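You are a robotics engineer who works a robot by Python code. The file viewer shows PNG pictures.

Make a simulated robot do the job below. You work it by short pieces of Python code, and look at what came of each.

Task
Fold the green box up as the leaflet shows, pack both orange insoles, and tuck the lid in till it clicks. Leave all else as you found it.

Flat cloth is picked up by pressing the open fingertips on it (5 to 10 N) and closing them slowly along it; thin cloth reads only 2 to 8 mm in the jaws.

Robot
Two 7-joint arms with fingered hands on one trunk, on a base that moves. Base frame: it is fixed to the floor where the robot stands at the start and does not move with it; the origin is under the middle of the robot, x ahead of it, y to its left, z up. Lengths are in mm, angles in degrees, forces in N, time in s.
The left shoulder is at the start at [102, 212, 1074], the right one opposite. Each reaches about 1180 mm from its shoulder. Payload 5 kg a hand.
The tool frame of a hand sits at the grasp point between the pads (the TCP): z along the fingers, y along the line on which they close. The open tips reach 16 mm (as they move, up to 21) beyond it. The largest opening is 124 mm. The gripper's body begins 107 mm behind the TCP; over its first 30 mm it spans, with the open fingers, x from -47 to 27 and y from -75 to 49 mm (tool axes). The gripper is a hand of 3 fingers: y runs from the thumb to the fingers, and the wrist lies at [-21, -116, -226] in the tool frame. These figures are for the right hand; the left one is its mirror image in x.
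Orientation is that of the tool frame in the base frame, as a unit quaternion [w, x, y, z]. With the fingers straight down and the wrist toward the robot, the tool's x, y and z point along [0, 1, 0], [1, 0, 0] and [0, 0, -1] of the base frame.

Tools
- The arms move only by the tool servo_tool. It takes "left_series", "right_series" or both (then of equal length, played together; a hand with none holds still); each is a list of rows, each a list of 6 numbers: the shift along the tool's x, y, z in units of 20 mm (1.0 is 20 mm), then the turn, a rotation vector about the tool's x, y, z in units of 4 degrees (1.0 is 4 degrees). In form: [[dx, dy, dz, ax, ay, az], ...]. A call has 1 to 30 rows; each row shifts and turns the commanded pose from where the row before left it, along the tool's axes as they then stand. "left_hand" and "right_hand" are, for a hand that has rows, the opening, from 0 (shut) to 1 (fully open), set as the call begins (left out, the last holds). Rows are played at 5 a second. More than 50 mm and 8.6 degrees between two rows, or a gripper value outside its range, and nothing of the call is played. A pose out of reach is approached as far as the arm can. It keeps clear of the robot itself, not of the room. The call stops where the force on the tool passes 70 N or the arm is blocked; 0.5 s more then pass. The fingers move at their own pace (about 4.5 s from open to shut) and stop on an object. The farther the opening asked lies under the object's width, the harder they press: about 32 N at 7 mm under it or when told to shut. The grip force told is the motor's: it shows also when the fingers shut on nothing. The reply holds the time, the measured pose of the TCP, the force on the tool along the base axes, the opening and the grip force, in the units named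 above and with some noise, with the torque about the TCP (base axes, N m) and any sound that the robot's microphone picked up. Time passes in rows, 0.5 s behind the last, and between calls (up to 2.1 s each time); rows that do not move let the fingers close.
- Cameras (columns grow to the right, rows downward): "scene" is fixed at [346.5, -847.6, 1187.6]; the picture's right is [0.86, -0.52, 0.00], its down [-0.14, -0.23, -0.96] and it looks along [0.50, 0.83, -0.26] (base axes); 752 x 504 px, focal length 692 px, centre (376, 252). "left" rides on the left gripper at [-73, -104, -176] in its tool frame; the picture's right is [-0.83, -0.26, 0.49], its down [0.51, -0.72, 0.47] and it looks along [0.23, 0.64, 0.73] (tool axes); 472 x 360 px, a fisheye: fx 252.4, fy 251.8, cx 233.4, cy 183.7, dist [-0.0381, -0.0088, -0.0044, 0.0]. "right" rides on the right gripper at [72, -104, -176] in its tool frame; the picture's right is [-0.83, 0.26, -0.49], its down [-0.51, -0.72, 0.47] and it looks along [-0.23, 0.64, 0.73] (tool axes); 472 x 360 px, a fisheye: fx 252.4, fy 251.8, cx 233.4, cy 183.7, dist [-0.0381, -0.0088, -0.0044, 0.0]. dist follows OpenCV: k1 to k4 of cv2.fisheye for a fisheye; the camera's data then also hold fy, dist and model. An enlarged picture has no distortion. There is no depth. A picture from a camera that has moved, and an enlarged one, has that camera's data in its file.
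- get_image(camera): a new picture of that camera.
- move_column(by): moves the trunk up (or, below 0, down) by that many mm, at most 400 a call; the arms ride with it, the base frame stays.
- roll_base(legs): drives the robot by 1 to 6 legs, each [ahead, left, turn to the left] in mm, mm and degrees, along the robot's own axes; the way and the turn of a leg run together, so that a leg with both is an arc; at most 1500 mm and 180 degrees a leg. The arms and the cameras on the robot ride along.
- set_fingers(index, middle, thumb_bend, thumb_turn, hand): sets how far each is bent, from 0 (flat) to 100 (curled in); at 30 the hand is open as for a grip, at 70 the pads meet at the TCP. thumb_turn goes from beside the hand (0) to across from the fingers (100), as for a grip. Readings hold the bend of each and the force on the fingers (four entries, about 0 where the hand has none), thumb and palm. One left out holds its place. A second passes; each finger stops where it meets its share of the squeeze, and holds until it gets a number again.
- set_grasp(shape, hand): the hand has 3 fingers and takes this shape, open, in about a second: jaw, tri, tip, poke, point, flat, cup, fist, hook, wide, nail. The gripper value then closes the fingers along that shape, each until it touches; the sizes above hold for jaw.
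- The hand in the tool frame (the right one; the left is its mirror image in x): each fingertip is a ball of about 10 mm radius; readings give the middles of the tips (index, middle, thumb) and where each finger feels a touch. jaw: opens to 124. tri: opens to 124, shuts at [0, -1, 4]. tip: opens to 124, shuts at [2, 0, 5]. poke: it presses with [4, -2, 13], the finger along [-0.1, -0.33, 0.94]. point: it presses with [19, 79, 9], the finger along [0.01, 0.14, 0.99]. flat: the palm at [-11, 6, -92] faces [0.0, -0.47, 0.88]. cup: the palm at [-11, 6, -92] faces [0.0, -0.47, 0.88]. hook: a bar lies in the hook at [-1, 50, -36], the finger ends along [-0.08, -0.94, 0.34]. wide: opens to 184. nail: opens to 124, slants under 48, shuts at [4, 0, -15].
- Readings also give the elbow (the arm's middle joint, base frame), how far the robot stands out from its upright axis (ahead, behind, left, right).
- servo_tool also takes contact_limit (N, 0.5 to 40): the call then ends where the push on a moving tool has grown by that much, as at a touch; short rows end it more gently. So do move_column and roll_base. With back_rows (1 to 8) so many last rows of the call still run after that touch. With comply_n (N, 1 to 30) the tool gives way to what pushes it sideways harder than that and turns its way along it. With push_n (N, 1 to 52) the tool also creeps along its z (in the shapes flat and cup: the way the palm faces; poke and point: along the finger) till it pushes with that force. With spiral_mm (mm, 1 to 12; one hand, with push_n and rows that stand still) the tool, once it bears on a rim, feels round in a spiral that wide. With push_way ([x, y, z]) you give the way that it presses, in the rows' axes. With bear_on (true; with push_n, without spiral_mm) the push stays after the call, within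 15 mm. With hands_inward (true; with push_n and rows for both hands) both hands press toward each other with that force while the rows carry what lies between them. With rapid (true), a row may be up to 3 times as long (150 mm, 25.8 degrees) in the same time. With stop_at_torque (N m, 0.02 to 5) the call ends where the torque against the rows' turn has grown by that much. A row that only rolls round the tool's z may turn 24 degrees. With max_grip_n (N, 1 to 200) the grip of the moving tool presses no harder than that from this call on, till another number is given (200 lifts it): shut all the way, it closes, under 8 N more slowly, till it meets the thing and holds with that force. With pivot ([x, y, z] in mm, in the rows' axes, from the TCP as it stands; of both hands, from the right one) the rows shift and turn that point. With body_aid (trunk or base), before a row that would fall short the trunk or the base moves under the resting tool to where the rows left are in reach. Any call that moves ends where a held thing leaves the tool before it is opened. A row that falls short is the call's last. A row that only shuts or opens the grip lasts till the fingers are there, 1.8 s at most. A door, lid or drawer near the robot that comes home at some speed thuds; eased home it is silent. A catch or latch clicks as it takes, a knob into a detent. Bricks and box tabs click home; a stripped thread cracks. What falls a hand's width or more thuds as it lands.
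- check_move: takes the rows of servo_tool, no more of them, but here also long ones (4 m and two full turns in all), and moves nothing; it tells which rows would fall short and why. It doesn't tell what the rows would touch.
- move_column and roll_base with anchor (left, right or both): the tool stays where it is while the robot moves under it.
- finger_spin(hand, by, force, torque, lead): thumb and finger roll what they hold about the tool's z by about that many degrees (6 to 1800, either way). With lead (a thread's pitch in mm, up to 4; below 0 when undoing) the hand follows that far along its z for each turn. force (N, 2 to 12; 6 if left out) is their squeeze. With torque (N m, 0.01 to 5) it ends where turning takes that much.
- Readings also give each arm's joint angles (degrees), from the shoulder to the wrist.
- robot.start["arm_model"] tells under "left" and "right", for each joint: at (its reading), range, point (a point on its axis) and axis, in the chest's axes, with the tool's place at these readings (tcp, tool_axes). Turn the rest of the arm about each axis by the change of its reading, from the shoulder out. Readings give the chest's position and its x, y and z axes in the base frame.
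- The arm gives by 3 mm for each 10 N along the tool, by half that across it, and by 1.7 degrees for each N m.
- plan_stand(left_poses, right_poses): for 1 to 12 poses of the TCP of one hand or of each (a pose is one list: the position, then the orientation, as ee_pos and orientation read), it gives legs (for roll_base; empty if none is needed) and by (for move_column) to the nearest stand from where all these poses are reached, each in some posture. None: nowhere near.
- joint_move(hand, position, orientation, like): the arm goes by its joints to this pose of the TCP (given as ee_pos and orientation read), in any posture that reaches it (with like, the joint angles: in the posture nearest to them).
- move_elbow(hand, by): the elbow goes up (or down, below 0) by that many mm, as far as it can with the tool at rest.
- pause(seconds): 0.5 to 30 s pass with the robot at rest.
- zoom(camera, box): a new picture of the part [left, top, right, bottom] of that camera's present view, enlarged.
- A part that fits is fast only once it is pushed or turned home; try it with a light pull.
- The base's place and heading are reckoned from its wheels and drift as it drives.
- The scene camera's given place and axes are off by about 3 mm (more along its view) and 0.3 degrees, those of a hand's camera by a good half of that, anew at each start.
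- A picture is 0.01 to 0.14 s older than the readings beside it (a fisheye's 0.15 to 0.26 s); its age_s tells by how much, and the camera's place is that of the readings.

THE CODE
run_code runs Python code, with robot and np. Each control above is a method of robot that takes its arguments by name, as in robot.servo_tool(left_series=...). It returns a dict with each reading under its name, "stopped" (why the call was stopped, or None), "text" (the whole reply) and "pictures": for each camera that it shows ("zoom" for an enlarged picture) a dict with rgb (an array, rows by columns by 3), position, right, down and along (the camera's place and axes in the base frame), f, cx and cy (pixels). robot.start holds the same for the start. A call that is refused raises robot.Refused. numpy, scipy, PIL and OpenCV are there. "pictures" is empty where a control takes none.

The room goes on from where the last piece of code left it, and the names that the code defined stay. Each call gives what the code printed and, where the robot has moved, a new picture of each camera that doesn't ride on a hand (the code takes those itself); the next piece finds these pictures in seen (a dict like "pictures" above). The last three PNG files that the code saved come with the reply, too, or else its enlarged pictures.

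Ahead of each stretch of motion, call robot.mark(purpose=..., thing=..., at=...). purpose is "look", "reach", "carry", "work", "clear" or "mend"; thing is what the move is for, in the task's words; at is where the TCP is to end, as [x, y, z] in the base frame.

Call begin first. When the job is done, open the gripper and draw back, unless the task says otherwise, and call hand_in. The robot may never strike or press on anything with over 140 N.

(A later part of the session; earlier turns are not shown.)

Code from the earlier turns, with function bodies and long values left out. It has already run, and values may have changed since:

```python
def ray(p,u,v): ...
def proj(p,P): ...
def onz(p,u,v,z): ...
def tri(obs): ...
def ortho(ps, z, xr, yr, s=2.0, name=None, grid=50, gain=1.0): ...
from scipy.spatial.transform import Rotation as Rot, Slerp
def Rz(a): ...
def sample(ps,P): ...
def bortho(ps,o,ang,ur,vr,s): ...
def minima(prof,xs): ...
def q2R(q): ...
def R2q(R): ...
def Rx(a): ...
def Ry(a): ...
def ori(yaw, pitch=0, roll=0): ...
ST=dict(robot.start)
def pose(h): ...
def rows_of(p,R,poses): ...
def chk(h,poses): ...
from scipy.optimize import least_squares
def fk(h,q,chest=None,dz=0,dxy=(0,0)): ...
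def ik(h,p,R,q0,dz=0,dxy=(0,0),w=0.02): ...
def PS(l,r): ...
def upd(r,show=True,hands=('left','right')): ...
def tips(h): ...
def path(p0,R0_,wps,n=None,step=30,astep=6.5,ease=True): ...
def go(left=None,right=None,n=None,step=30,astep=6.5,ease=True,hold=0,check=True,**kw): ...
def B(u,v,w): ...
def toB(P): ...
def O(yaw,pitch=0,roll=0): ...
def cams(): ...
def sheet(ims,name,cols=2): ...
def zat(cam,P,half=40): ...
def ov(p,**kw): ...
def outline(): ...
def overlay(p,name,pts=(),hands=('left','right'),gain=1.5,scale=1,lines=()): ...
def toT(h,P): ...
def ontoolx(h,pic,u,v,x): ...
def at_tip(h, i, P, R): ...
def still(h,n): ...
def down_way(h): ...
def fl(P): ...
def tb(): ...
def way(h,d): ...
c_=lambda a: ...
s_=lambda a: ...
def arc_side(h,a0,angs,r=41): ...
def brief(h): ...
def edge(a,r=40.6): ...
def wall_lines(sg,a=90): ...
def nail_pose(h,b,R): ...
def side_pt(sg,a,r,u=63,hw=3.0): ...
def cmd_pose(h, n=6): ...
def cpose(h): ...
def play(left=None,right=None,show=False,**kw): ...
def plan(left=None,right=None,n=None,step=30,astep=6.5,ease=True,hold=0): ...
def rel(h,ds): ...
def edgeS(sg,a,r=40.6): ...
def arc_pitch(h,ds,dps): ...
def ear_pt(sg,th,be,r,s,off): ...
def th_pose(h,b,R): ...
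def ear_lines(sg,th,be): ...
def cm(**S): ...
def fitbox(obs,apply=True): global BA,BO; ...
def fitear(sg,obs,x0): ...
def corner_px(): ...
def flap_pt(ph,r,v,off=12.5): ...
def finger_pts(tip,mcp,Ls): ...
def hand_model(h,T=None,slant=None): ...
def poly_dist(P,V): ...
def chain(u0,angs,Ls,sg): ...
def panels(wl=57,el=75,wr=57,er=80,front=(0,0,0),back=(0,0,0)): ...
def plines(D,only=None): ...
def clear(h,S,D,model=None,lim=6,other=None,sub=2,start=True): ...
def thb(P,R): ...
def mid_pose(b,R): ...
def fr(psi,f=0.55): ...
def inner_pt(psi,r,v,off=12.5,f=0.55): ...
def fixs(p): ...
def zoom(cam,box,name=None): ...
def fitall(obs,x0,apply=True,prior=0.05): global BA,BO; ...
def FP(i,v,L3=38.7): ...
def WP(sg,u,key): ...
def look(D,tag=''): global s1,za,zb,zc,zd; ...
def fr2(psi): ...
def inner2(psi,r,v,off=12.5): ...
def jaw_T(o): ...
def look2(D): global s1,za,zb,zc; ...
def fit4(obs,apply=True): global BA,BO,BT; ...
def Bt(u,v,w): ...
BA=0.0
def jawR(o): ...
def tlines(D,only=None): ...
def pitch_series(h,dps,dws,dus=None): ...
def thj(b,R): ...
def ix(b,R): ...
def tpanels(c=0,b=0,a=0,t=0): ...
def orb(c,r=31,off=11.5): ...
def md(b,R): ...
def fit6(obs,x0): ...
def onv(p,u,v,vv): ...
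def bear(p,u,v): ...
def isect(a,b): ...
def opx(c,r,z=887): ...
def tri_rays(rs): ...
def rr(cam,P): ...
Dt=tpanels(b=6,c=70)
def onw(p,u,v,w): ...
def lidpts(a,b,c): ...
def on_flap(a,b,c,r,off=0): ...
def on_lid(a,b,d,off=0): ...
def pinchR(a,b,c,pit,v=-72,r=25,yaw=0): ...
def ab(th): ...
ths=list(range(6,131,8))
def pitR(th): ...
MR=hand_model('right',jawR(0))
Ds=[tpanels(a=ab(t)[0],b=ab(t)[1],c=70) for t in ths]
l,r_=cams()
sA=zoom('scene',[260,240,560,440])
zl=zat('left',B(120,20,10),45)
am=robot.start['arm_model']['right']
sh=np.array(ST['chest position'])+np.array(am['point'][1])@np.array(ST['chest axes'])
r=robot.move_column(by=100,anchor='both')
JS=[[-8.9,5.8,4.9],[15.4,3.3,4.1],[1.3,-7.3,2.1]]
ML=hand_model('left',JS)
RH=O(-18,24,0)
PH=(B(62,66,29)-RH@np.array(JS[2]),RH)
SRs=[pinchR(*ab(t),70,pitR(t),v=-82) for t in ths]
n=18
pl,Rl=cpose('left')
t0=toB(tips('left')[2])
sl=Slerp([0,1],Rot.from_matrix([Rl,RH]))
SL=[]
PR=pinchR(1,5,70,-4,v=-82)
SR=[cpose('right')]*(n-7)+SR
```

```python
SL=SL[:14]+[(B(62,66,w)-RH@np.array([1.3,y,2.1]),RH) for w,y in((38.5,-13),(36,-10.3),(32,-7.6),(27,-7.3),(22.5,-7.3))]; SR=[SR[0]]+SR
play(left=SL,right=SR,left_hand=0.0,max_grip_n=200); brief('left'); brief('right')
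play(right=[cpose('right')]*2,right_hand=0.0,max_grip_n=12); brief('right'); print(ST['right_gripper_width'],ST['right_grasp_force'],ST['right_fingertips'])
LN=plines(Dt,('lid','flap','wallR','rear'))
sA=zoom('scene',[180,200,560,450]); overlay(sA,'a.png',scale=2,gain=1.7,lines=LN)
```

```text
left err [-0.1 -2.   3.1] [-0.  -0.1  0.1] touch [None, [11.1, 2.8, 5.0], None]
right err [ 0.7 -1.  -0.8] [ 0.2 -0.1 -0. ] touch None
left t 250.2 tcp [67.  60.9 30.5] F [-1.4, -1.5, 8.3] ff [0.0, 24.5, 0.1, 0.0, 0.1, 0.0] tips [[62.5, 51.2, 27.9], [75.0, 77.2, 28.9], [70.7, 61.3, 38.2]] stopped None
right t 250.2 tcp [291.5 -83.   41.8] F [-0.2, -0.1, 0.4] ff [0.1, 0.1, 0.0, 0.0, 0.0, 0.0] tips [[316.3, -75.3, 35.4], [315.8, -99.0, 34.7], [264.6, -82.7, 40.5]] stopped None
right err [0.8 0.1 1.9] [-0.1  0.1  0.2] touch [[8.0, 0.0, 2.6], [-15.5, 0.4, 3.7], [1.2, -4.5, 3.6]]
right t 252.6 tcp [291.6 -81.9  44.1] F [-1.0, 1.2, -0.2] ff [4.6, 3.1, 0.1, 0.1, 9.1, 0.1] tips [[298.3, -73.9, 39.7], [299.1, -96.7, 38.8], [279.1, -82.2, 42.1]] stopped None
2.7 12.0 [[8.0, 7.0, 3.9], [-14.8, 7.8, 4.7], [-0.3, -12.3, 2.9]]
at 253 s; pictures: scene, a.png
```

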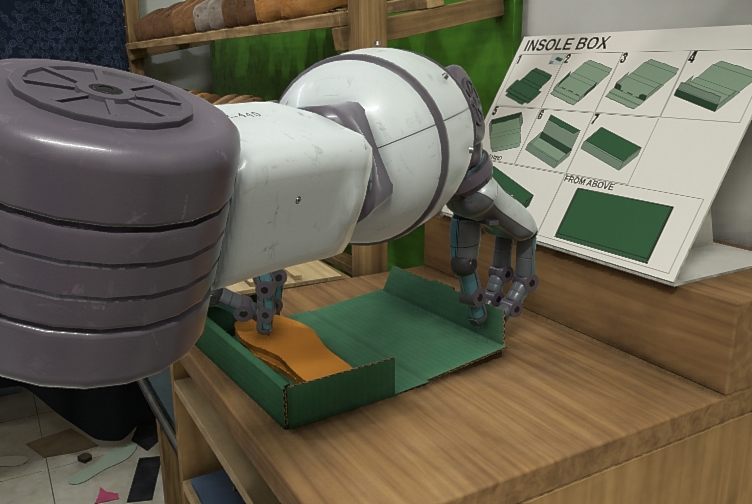

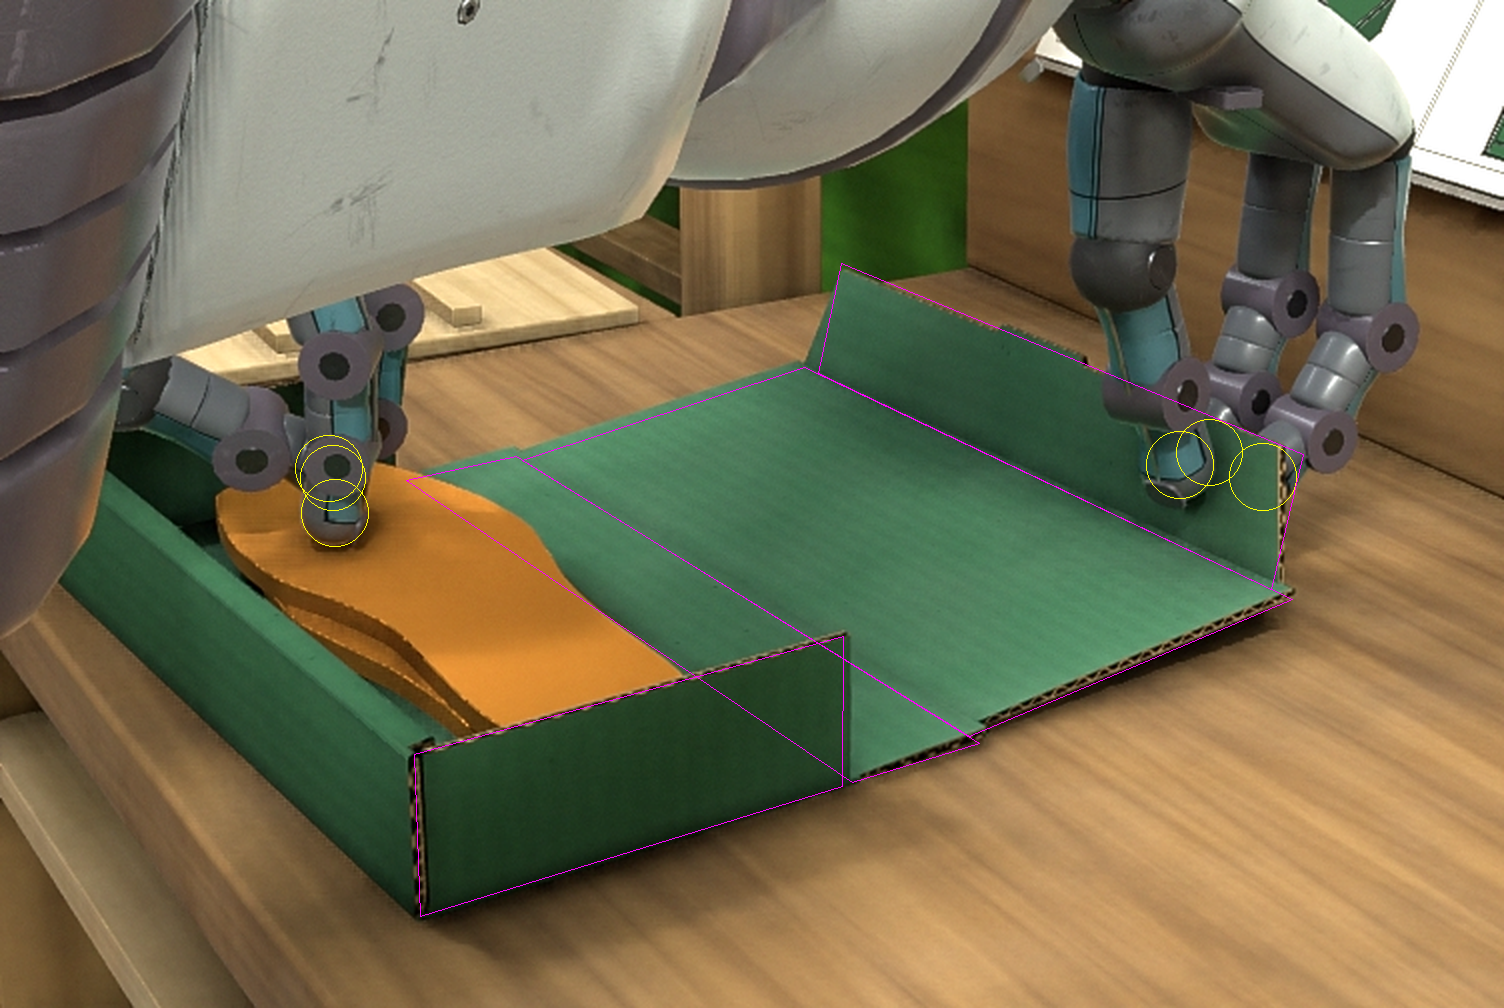

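```python
PQ=np.array([0,-2.2,3.2])
def pinchR(a,b,c,pit,v=-82,r=26,yaw=0):
    q=on_flap(a,b,c,r); R=O(yaw,pit,0); return (B(q[0],v,q[1])-R@PQ,R)
def ab(th):
    a=np.interp(th,[6,20,60,116,180],[1,9,42,90,90]); return a,th-a
tt=[7,9,13,19,26,33,40,47,54,61,68,75,81,86,90,92]
SR=[pinchR(*ab(t),np.interp(t,[6,92],[71,74]),pitR(t)) for t in tt]
SL=rel('left',[(0,0,-2.5)]+[(0,0,-4.5)]*(len(tt)-1))
cm(left=SL,right=SR)
robot.mark(purpose='work',thing='lid of the green box',at=fl(SR[-1][0]))
play(left=SL,right=SR); brief('left'); brief('right'); print(ST['right_gripper_width'],ST['right_wrist_torque'])
Dt=tpanels(a=ab(92)[0],b=ab(92)[1],c=74); LN=plines(Dt,('lid','flap','wallR','rear'))
sA=zoom('scene',[150,170,530,450]); overlay(sA,'a.png',scale=2,gain=1.7,lines=LN)
l,r_=cams(); sheet([ov(l,gain=1.5,scale=2),ov(r_,gain=1.5,scale=2)],'c.png')
```

```text
left err [-1.6  0.2  8.7] [-0.2 -0.8  0.3] touch [[-14.8, -1.7, 5.8], [11.3, 7.0, 9.5], None]
right err [-1.2  1.4  3.9] [ 0.  -0.4  0.1] touch [[8.6, 0.5, 5.1], [-14.9, 0.3, 5.8], [-0.8, -3.9, 0.6]]
left t 256.3 tcp [65.8 63.2 31.3] F [4.6, 2.6, 15.5] ff [17.5, 11.2, 0.0, 0.0, 0.0, 0.0] tips [[59.8, 52.5, 28.8], [81.0, 76.8, 29.4], [70.6, 63.4, 37.2]] stopped None
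right t 256.3 tcp [109.5 -80.5 170.5] F [1.2, -4.8, 2.0] ff [6.3, 5.3, 0.0, 0.1, 9.3, 0.0] tips [[116.6, -71.5, 174.3], [116.1, -95.5, 174.4], [104.9, -80.8, 158.7]] stopped None
2.5 [-0.02, -0.09, -0.02]
at 256 s; pictures: scene, a.png, c.png
```

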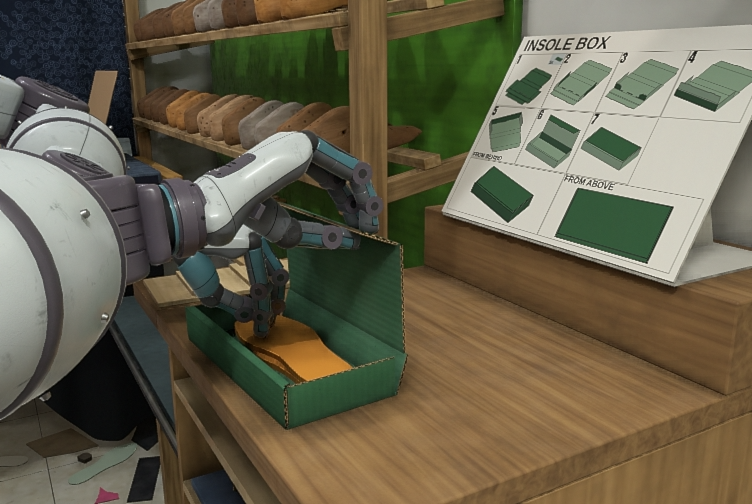

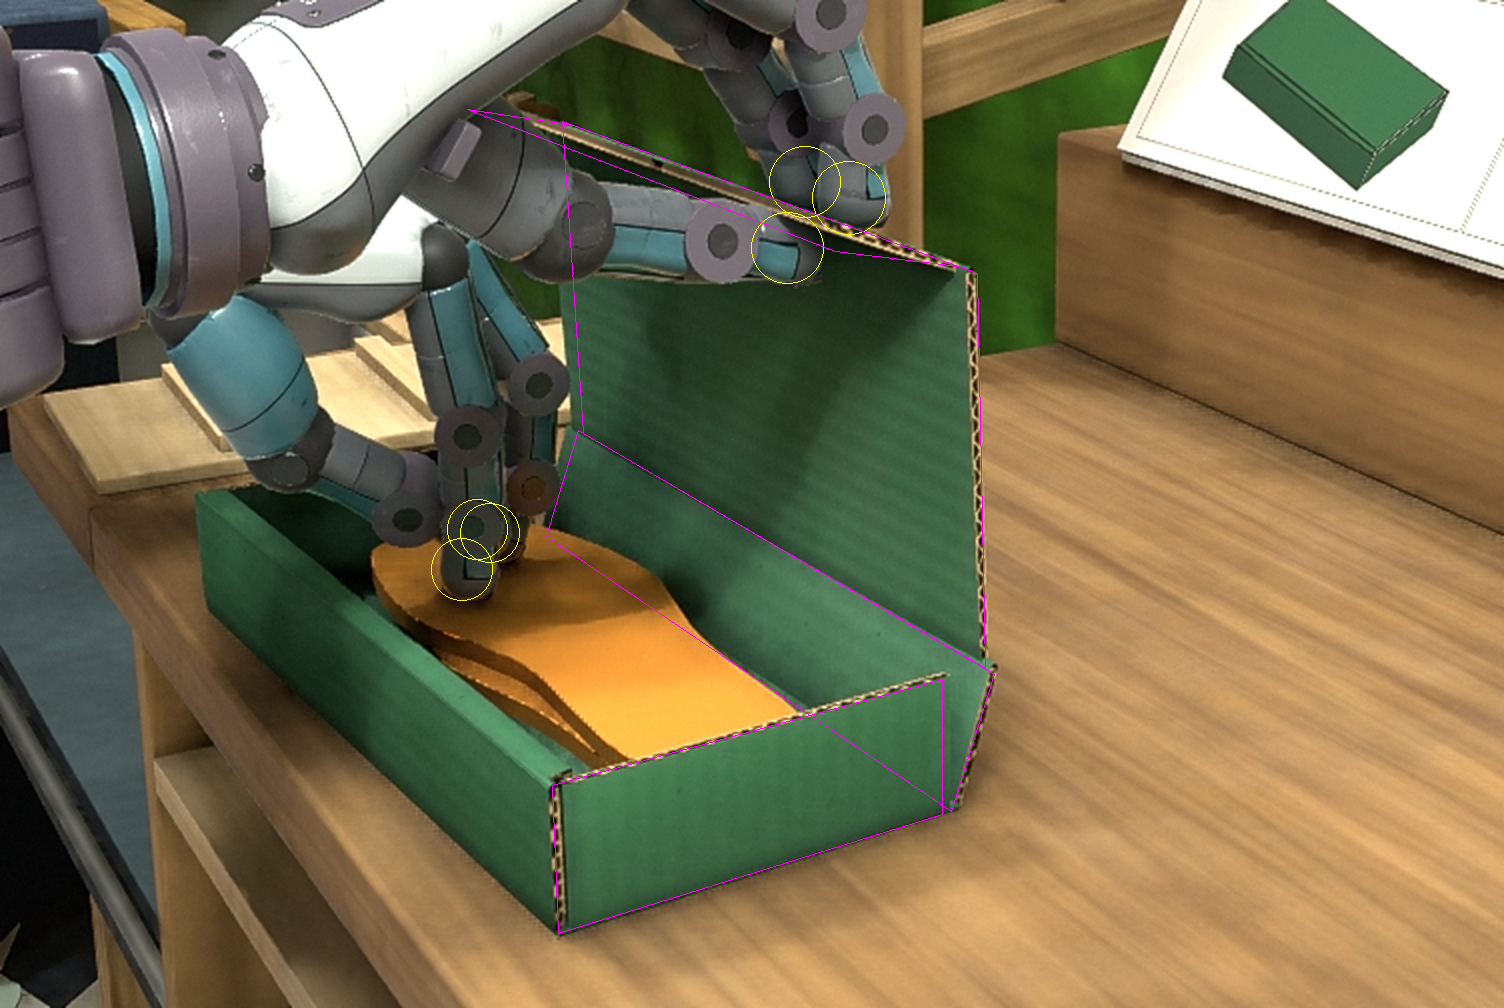

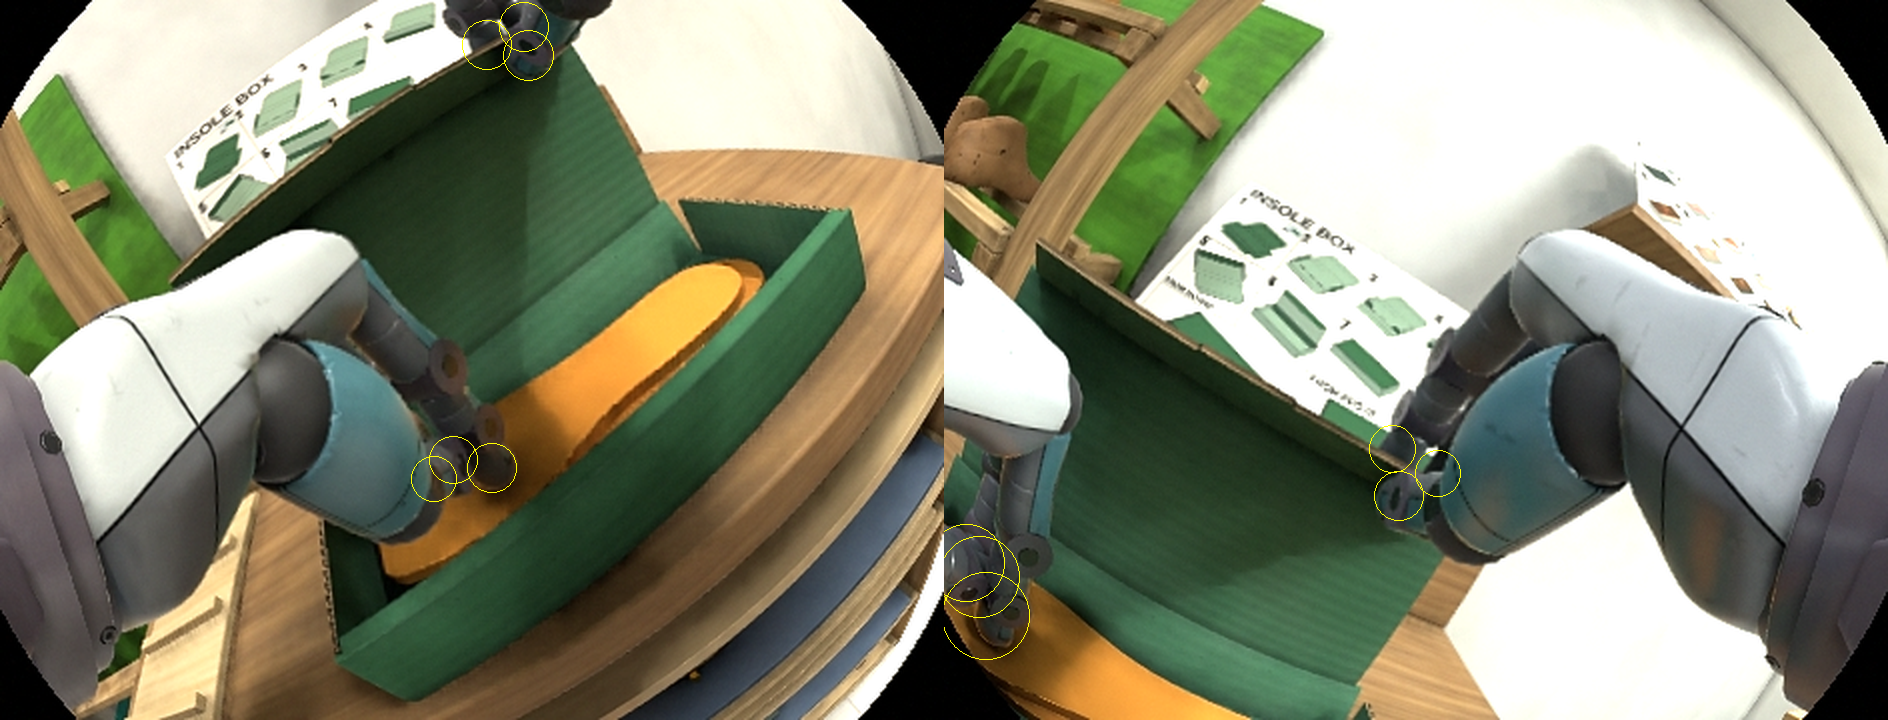

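```python
OPN=35; TF=np.array([3.5,OPN/2+10,4.8]); TT=np.array([0,-(OPN/2+10),3.0]); MLo=hand_model('left',[[-8.5,OPN/2+10,4.8],[15.5,OPN/2+10,4.8],TT])
def seat(a,b,c,v=22,d=28,of=11,ot=12.5,lift=0,roll=0):
    F=on_lid(a,b,d,of); L_=np.linalg.norm((TF-TT)[1:])
    rs=np.linspace(5,60,551); Ts=np.array([on_flap(a,b,c,r,ot) for r in rs]); i=np.abs(np.linalg.norm(Ts-F,axis=1)-L_).argmin()
    dv=F-Ts[i]; pit=np.degrees(np.arctan2(dv[1],dv[0]))+np.degrees(np.arctan2((TF-TT)[2],(TF-TT)[1]))
    R=O(0,pit,roll); return (B(F[0],v,F[1]+lift)-R@TF,R),dict(r=rs[i],pit=round(pit,1),F=F.round(1),T=Ts[i].round(1))
print(seat(68,57,80)[1],seat(62,96,77)[1])
pl,Rl=cpose('left'); pm=pose('left')[0]
SL=[(pl,Rl)]*2+[(pl+[0,0,5],Rl),(pm+[0,0,3],Rl)]
SL+=path(*SL[-1],[(B(44,64,68),Rl),(B(8,68,130),O(-16,18,0)),(B(8,58,200),O(-9,0,0)),seat(68,57,80,v=35,lift=55)[0],seat(68,57,80,v=28,lift=16)[0]],n=17)
st=[(69,92.5,81,56),(69,93,88,57)]+[(69,93,89,57)]*8+[(69,t,c,p) for t,c,p in((94,89,58),(97,88,60),(101,87,63.5),(105,86,67),(109,85,70.5),(113,84,74),(117,83,77.5),(121,82,81),(124,81,83.5),(125,81,84.5),(125,81,84.5))]
SR=[pinchR(a,t-a,c,p,v=-83.5) for a,t,c,p in st]; Ds=[tpanels(a=a,b=t-a,c=c) for a,t,c,p in st]
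print(len(SL),len(SR)); print([toB(p).round(0).tolist() for p,R in SL])
clear('left',SL[:8],Ds[:8],other=SR[:8],start=False,lim=14)
print('--'); clear('left',SL[6:],Ds[6:],model=MLo,other=SR[6:],start=False,lim=14)
print('--'); clear('right',SR,[{k_:v for k_,v in D_.items() if k_ not in('flap','lid')} for D_ in Ds],other=False,start=False,lim=25)
cm(left=SL,right=SR)
```

```text
{'r': np.float64(23.900000000000002), 'pit': np.float64(-17.1), 'F': array([100.4, 118.7]), 'T': array([ 48.4, 136.5])} {'r': np.float64(23.400000000000002), 'pit': np.float64(14.2), 'F': array([68. , 81.3]), 'T': array([14.3, 69.6])}
21 21
[[67.0, 63.0, 22.0], [67.0, 63.0, 22.0], [67.0, 63.0, 27.0], [66.0, 63.0, 34.0], [60.0, 63.0, 43.0], [49.0, 64.0, 60.0], [37.0, 64.0, 78.0], [24.0, 66.0, 96.0], [12.0, 67.0, 114.0], [8.0, 68.0, 131.0], [8.0, 67.0, 151.0], [8.0, 65.0, 172.0], [8.0, 62.0, 190.0], [8.0, 59.0, 200.0], [13.0, 55.0, 200.0], [32.0, 48.0, 198.0], [55.0, 41.0, 194.0], [72.0, 34.0, 190.0], [76.0, 30.0, 182.0], [76.0, 26.0, 160.0], [75.0, 25.0, 147.0]]
left 0 {'floor': ('middleN', 5.0), 'table': ('middleN', 8.0)}
left 1 {'floor': ('middleN', 5.0), 'table': ('middleN', 8.0)}
left 2 {'floor': ('middleN', 10.0), 'flap': ('palm', 13.0), 'table': ('middleN', 13.0)}
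left 3 {'flap': ('middle1', 10.0)}
left 4 {'flap': ('middle1', 12.7)}
--
left 0 {'outer': ('thumbN', 12.1), 'strip': ('thumbN', 7.7), 'inner': ('thumbN', 7.7), 'flap': ('middle1', 9.0)}
left 14 {'lid': ('middleN', 7.5)}
--
at 256 s; pictures: scene
```

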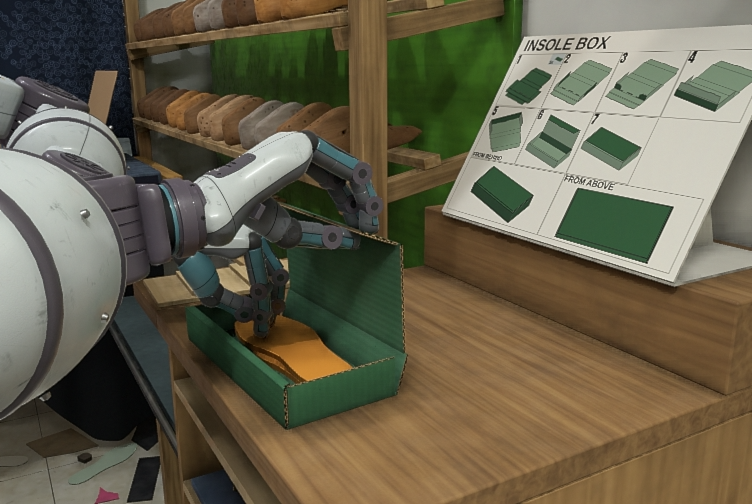

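```python
robot.mark(purpose='reach',thing='lid of the green box',at=fl(seat(68,57,80,v=28)[0][0]))
play(left=SL[:7],right=SR[:7]); brief('left'); brief('right'); print(ST['right_gripper_width'],ST['right_wrist_torque'])
def side(D,name='a.png',box=[150,170,530,450]):
    global sA
    sA=zoom('scene',box); overlay(sA,name,scale=2,gain=1.7,lines=plines(D,('lid','flap','wallR','rear')))
side(Ds[6])
```

```text
left err [ 1.   0.3 -0.4] [-0.3 -0.1 -0.8] touch None
right err [-1.1  2.3  6. ] [-0.  -0.2  0.1] touch [[9.6, 0.6, 6.0], [-16.6, 1.2, 9.3], [1.5, -5.3, -1.9]]
left t 258.4 tcp [38.4 64.7 77.3] F [0.9, -0.2, -0.5] ff [0.0, 0.2, 0.0, 0.0, 0.1, 0.0] tips [[32.4, 56.3, 74.3], [53.5, 78.2, 75.2], [40.4, 70.5, 79.6]] stopped None
right t 258.4 tcp [107.  -81.1 165.2] F [1.6, 0.7, 5.8] ff [8.2, 8.2, 0.1, 0.0, 10.4, 0.1] tips [[114.6, -72.9, 169.4], [114.6, -96.1, 170.4], [103.3, -79.7, 153.4]] stopped None
3.1 [-0.07, -0.18, 0.0]
at 258 s; pictures: scene, a.png
```

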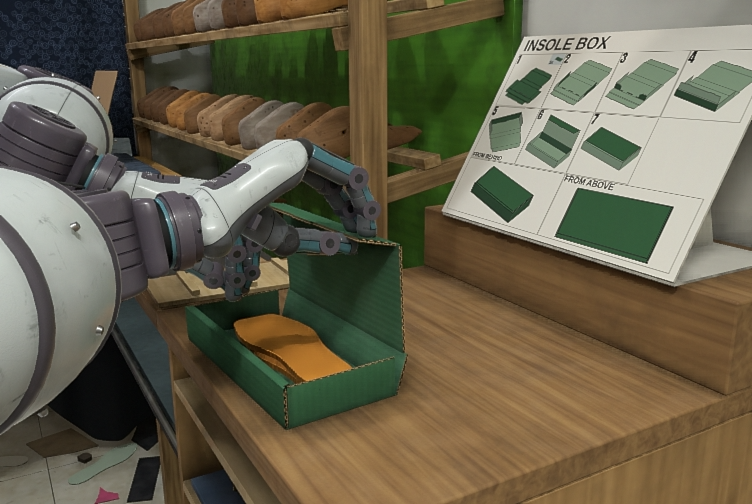

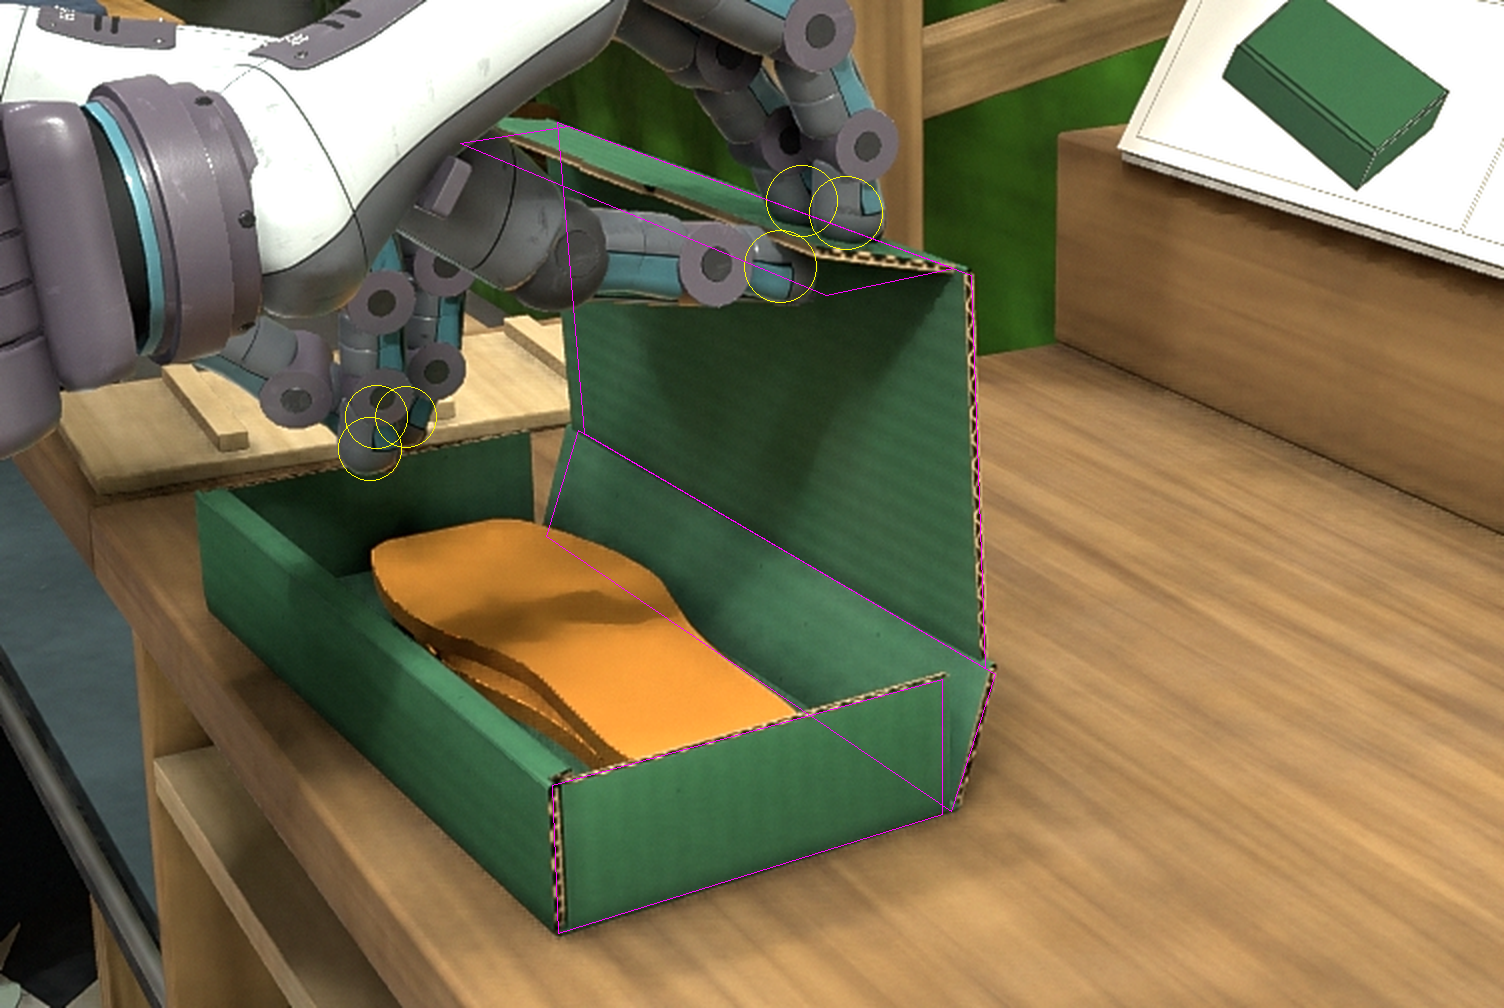

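```python
st2=[(69,93,89,57)]*3+[(69,t,c,p) for t,c,p in((94,89,58.5),(97,88,61.5),(101,86,65.5),(105,84,69.5),(109,82,73.5),(113,81,77),(117,80,80.5),(121,79,84),(124,78,86.5),(125,78,87.5),(125,78,87.5))]
SR2=[pinchR(a,t-a,c,p,v=-83) for a,t,c,p in st2]; Ds2=[tpanels(a=a,b=t-a,c=c-5) for a,t,c,p in st2]
SL2=SL[7:]
clear('left',SL2,Ds2,model=MLo,other=SR2,start=False,lim=12); cm(left=SL2,right=SR2)
play(left=SL2,right=SR2,left_hand=0.283); brief('left'); brief('right'); print(ST['right_gripper_width'],ST['right_wrist_torque'],ST['left_fingertips'])
side(Ds2[-1])
l,r_=cams(); LN=plines(Ds2[-1],('lid','flap','outer')); sheet([ov(l,gain=1.5,scale=2,lines=LN),ov(r_,gain=1.5,scale=2,lines=LN)],'c.png')
```

```text
left 13 {'lid': ('middleN', 7.5), 'flap': ('thumb3', 11.8)}
left err [-0.2  1.1 -0.2] [-0.1 -0.1 -0.3] touch None
right err [-1.5  1.1  3.9] [-0.1 -0.8  0.1] touch [[9.0, 1.6, 7.2], [-16.1, 2.2, 8.9], [0.7, -4.8, -2.4]]
left t 261.8 tcp [ 75.3  25.6 147.1] F [0.9, 0.6, 0.3] ff [0.0, 0.0, 0.0, 0.1, 0.0, 0.1] tips [[99.8, 16.7, 134.2], [99.4, 41.1, 134.6], [47.7, 25.4, 152.5]] stopped None
right t 261.8 tcp [ 46.1 -81.8 131.6] F [-2.0, -1.4, 5.7] ff [9.4, 6.8, 0.0, 0.1, 10.2, 0.0] tips [[51.7, -72.4, 139.9], [51.4, -97.2, 140.3], [49.1, -80.5, 119.6]] stopped None
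1.5 [-0.06, -0.19, 0.04] [[-8.7, 27.3, 5.2], [15.7, 26.6, 4.9], [-0.4, -28.0, 2.9]]
at 262 s; pictures: scene, a.png, c.png
```

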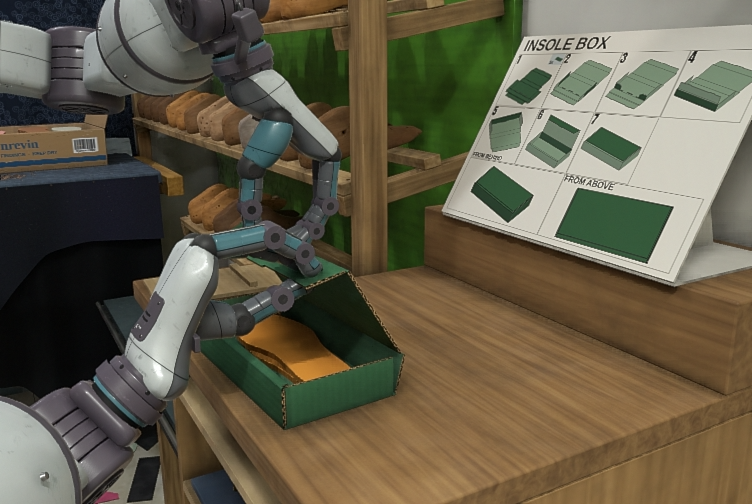

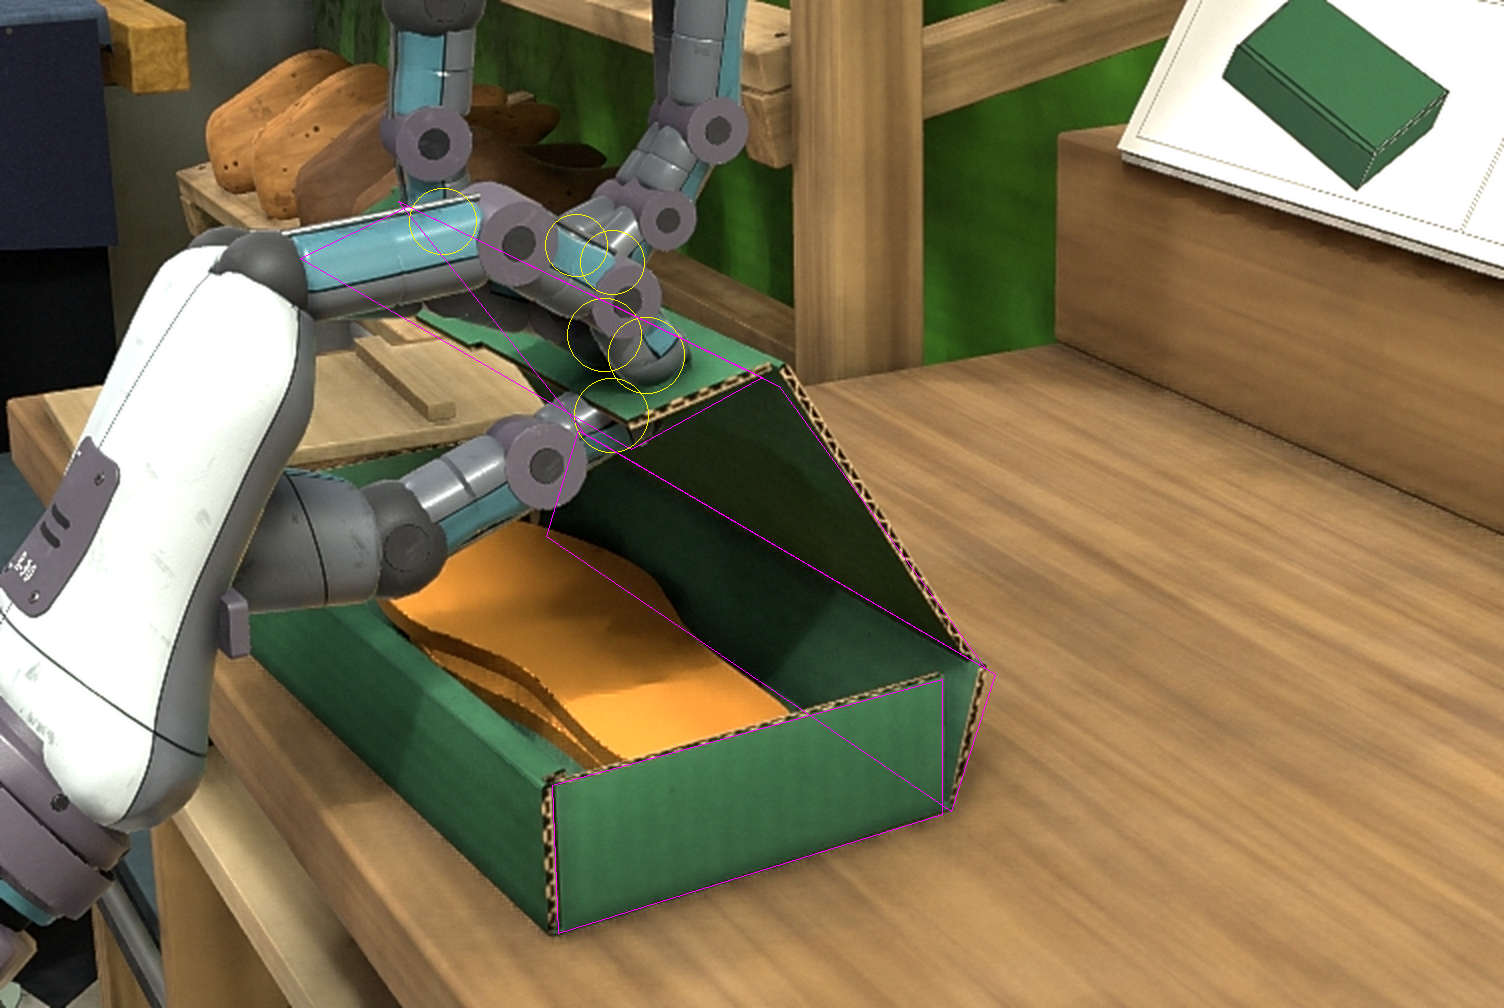

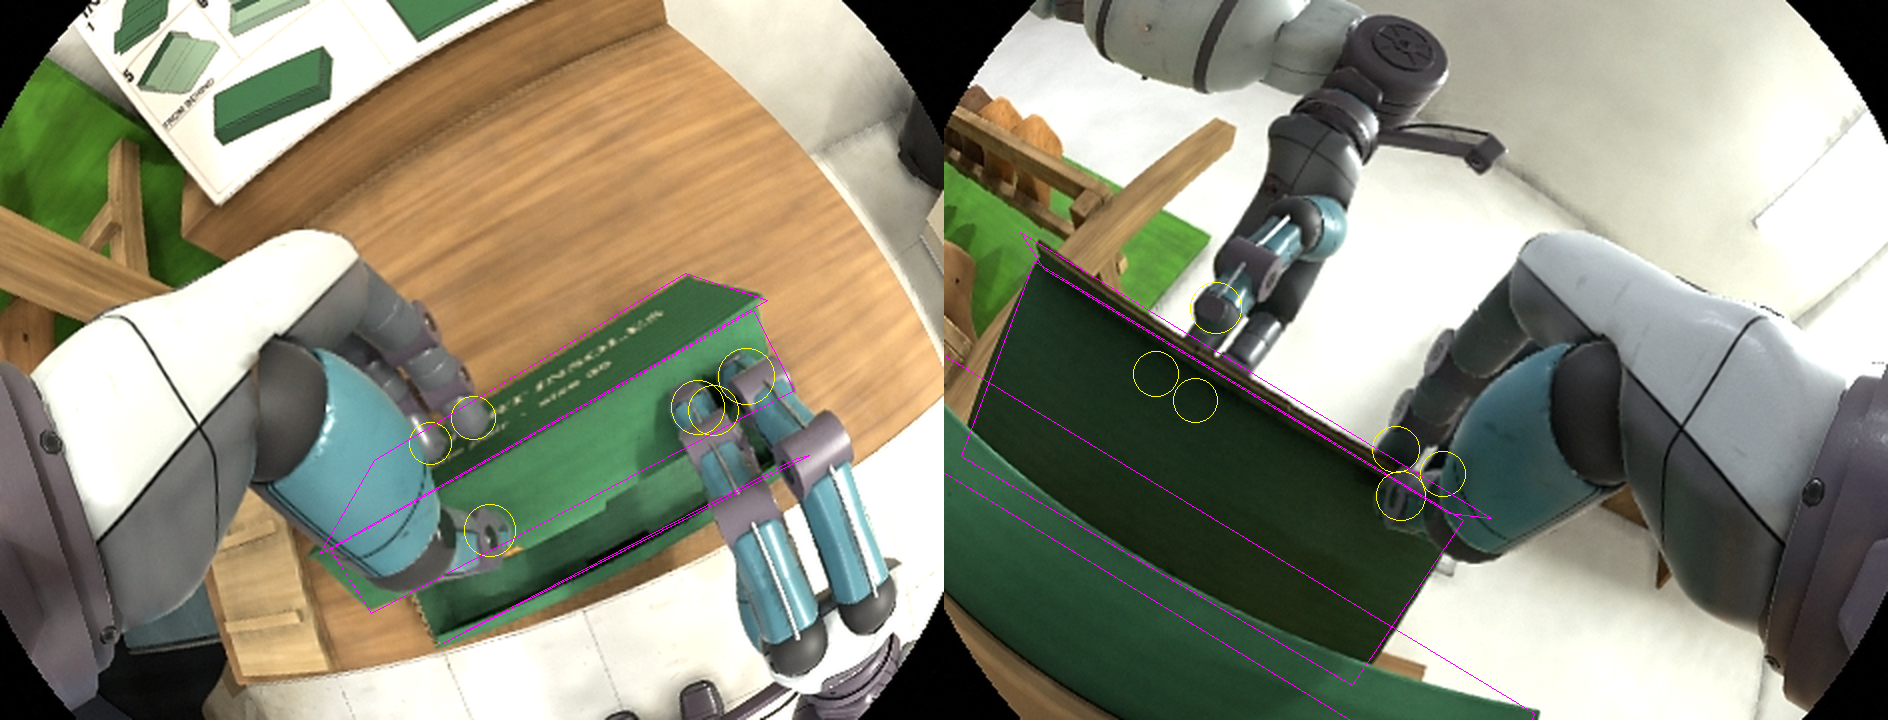

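```python
def fitlid(p,hinge=None,crease=None,tip=None,front=None,rear=None,wall=None,sc=2,x0=(70,55,75),extra=()):
    def f(x):
        P=lidpts(*x[:3]); out=[]
        for pp,uv,b in[(p,hinge,(P[1][0],-131.2,P[1][1])),(p,crease,(P[2][0],-126.7,P[2][1])),(p,tip,(P[3][0],-110,P[3][1])),(p,front,(0,-132.5,1.5)),(p,rear,(126.8,-131.2,1.5)),(p,wall,(123.5,-133,43))]:
            if uv is None: continue
            o,d=ray(pp,uv[0]/sc,uv[1]/sc); out+=list(np.cross(d,B(b[0]+x[3],b[1],b[2]+x[4])-o))
        return out+list(1e-3*(x[:3]-np.array(x0)))
    s=least_squares(f,list(x0)+[0,0]); print('a,b,c,du,dw',s.x.round(1),'theta',round(s.x[0]+s.x[1],1),'res',np.abs(s.fun).max().round(1)); return s.x
x=fitlid(sA,(983,668),(786,366),(630,424),(549,929),(952,808),(940,677))
a_,b_,c_0=x[:3]
BO=B(x[3],0,0)
S=[seat(a_,b_,84,v=27,lift=l_)[0] for l_ in(11,6,2,0)]; print(seat(a_,b_,84)[1])
robot.mark(purpose='work',thing='lid of the green box',at=fl(S[-1][0]))
cm(left=S); play(left=S); brief('left'); brief('right')
side(tpanels(a=a_,b=b_,c=80))
```

```text
a,b,c,du,dw [73.4 48.5 79.5 -0.4  1.6] theta 121.9 res 1.3
{'r': np.float64(24.8), 'pit': np.float64(-17.6), 'F': array([101.1, 122.1]), 'T': array([ 49.2, 140.5])}
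left err [ 1.  -0.2 -0.7] [ 0.1 -0.3  0.2] touch [None, None, [-0.6, -23.2, 10.5]]
left t 263.0 tcp [ 77.3  23.2 134.3] F [-0.3, -0.7, 1.1] ff [0.0, 0.1, 0.0, 0.1, 2.2, 0.0] tips [[101.9, 14.7, 121.2], [101.2, 39.1, 121.7], [49.1, 22.6, 140.2]] stopped None
right t 263.0 tcp [ 48.2 -81.5 131.7] F [-1.6, 0.5, 4.2] ff [8.9, 6.6, 0.0, 0.1, 11.1, 0.1] tips [[53.9, -72.1, 140.0], [53.8, -96.3, 139.2], [51.2, -80.2, 119.7]] stopped None
at 263 s; pictures: scene, a.png
```

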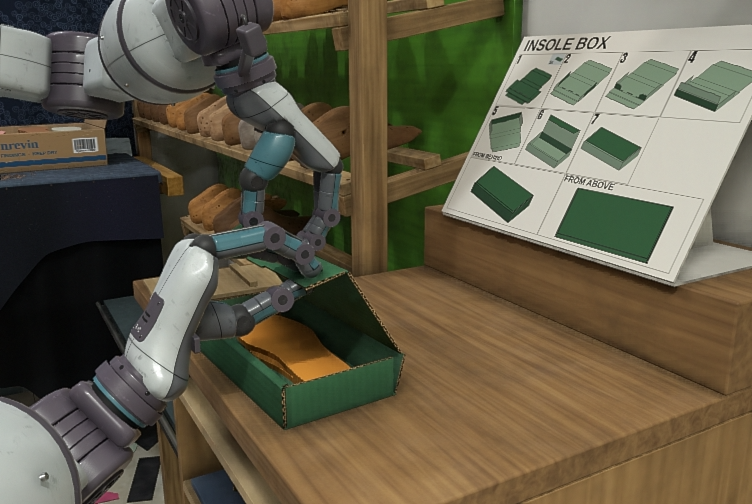

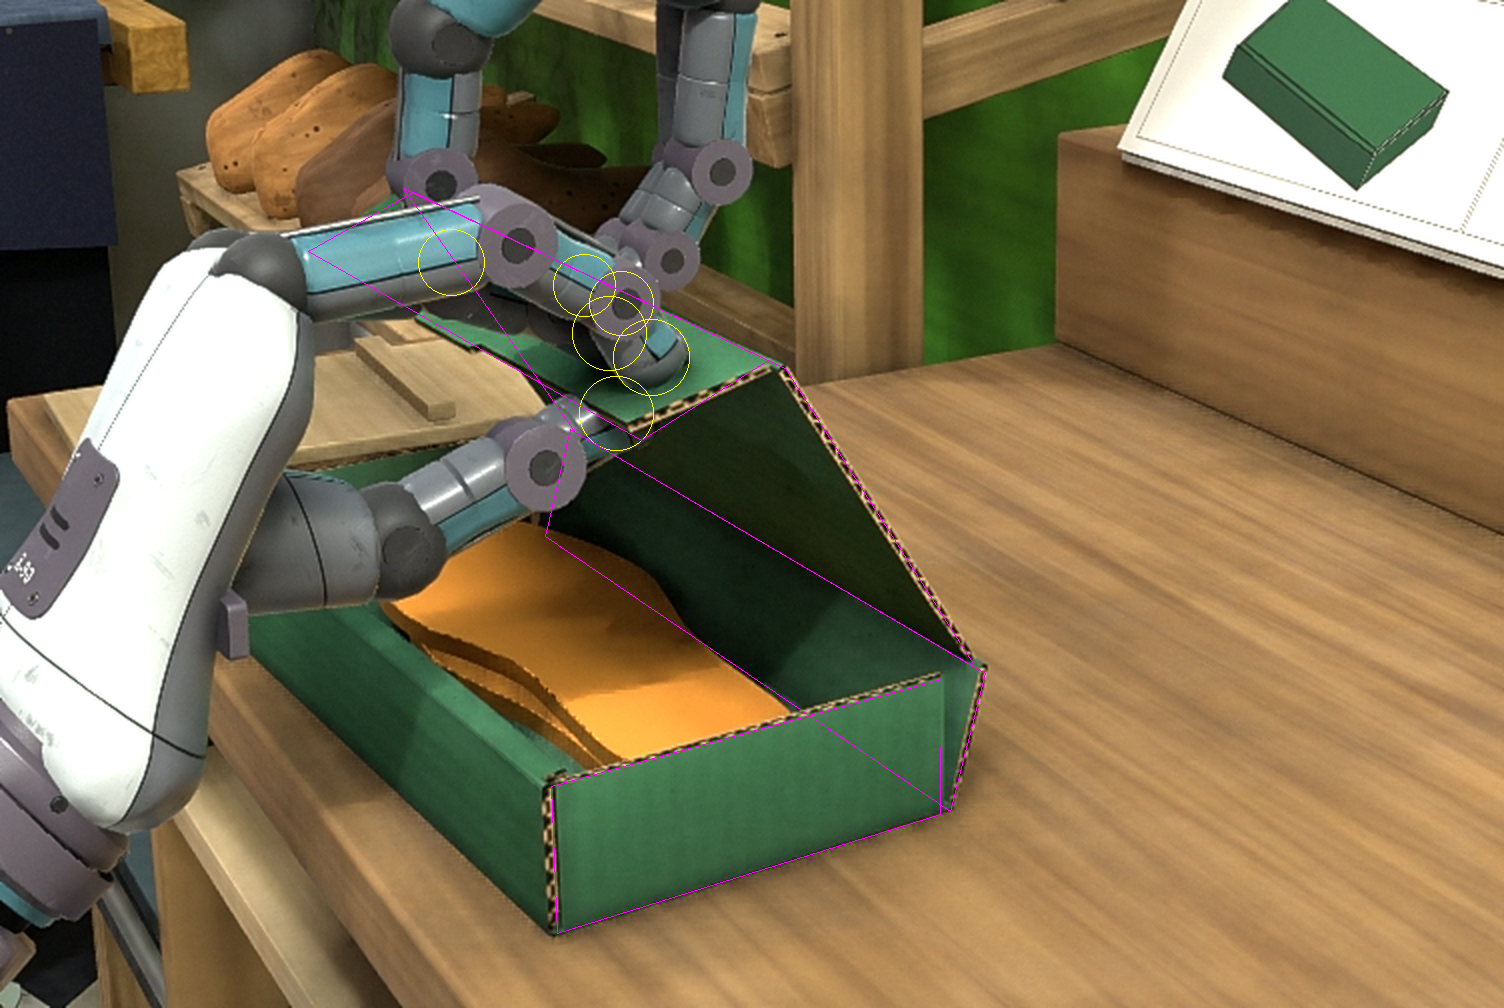

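```python
pr,Rr=cpose('right'); pm=pose('right')[0]; dirf=Rz(BA)@np.array([c_(196),0,s_(196)])
S=[(pr+[0,0,1.5],Rr),(pr+[0,0,3],Rr),(pm,Rr)]
S+=path(pm,Rr,[(pm+35*dirf,Rr),(B(-62,-100,122),O(0,74,0))],n=7)
Dt=tpanels(a=a_,b=b_,c=80)
clear('right',S[3:],Dt,model=hand_model('right',jawR(25)),start=False,lim=15); cm(right=S)
robot.mark(purpose='clear',thing='tuck flap of the lid',at=fl(S[-1][0]))
play(right=S,right_hand=0.25); brief('left'); brief('right')
side(Dt)
```

```text
right 0 {'flap': ('thumb3', 6.9)}
right 1 {'flap': ('thumb3', 10.6)}
right err [-0.8  0.8 -0.4] [-0.3 -0.  -0.1] touch None
left t 266.2 tcp [ 76.9  23.1 133.8] F [0.6, -1.2, 1.3] ff [0.0, 0.8, 0.0, 0.1, 0.7, 0.0] tips [[101.5, 14.6, 120.7], [100.9, 38.6, 120.9], [48.8, 22.8, 138.7]] stopped None
right t 266.2 tcp [-62.7 -99.2 121.6] F [-0.4, -0.5, 0.1] ff [0.0, 0.1, 0.0, 0.0, 0.0, 0.0] tips [[-51.4, -90.7, 144.2], [-51.1, -113.7, 144.2], [-67.6, -99.4, 95.2]] stopped None
at 266 s; pictures: scene, a.png
```

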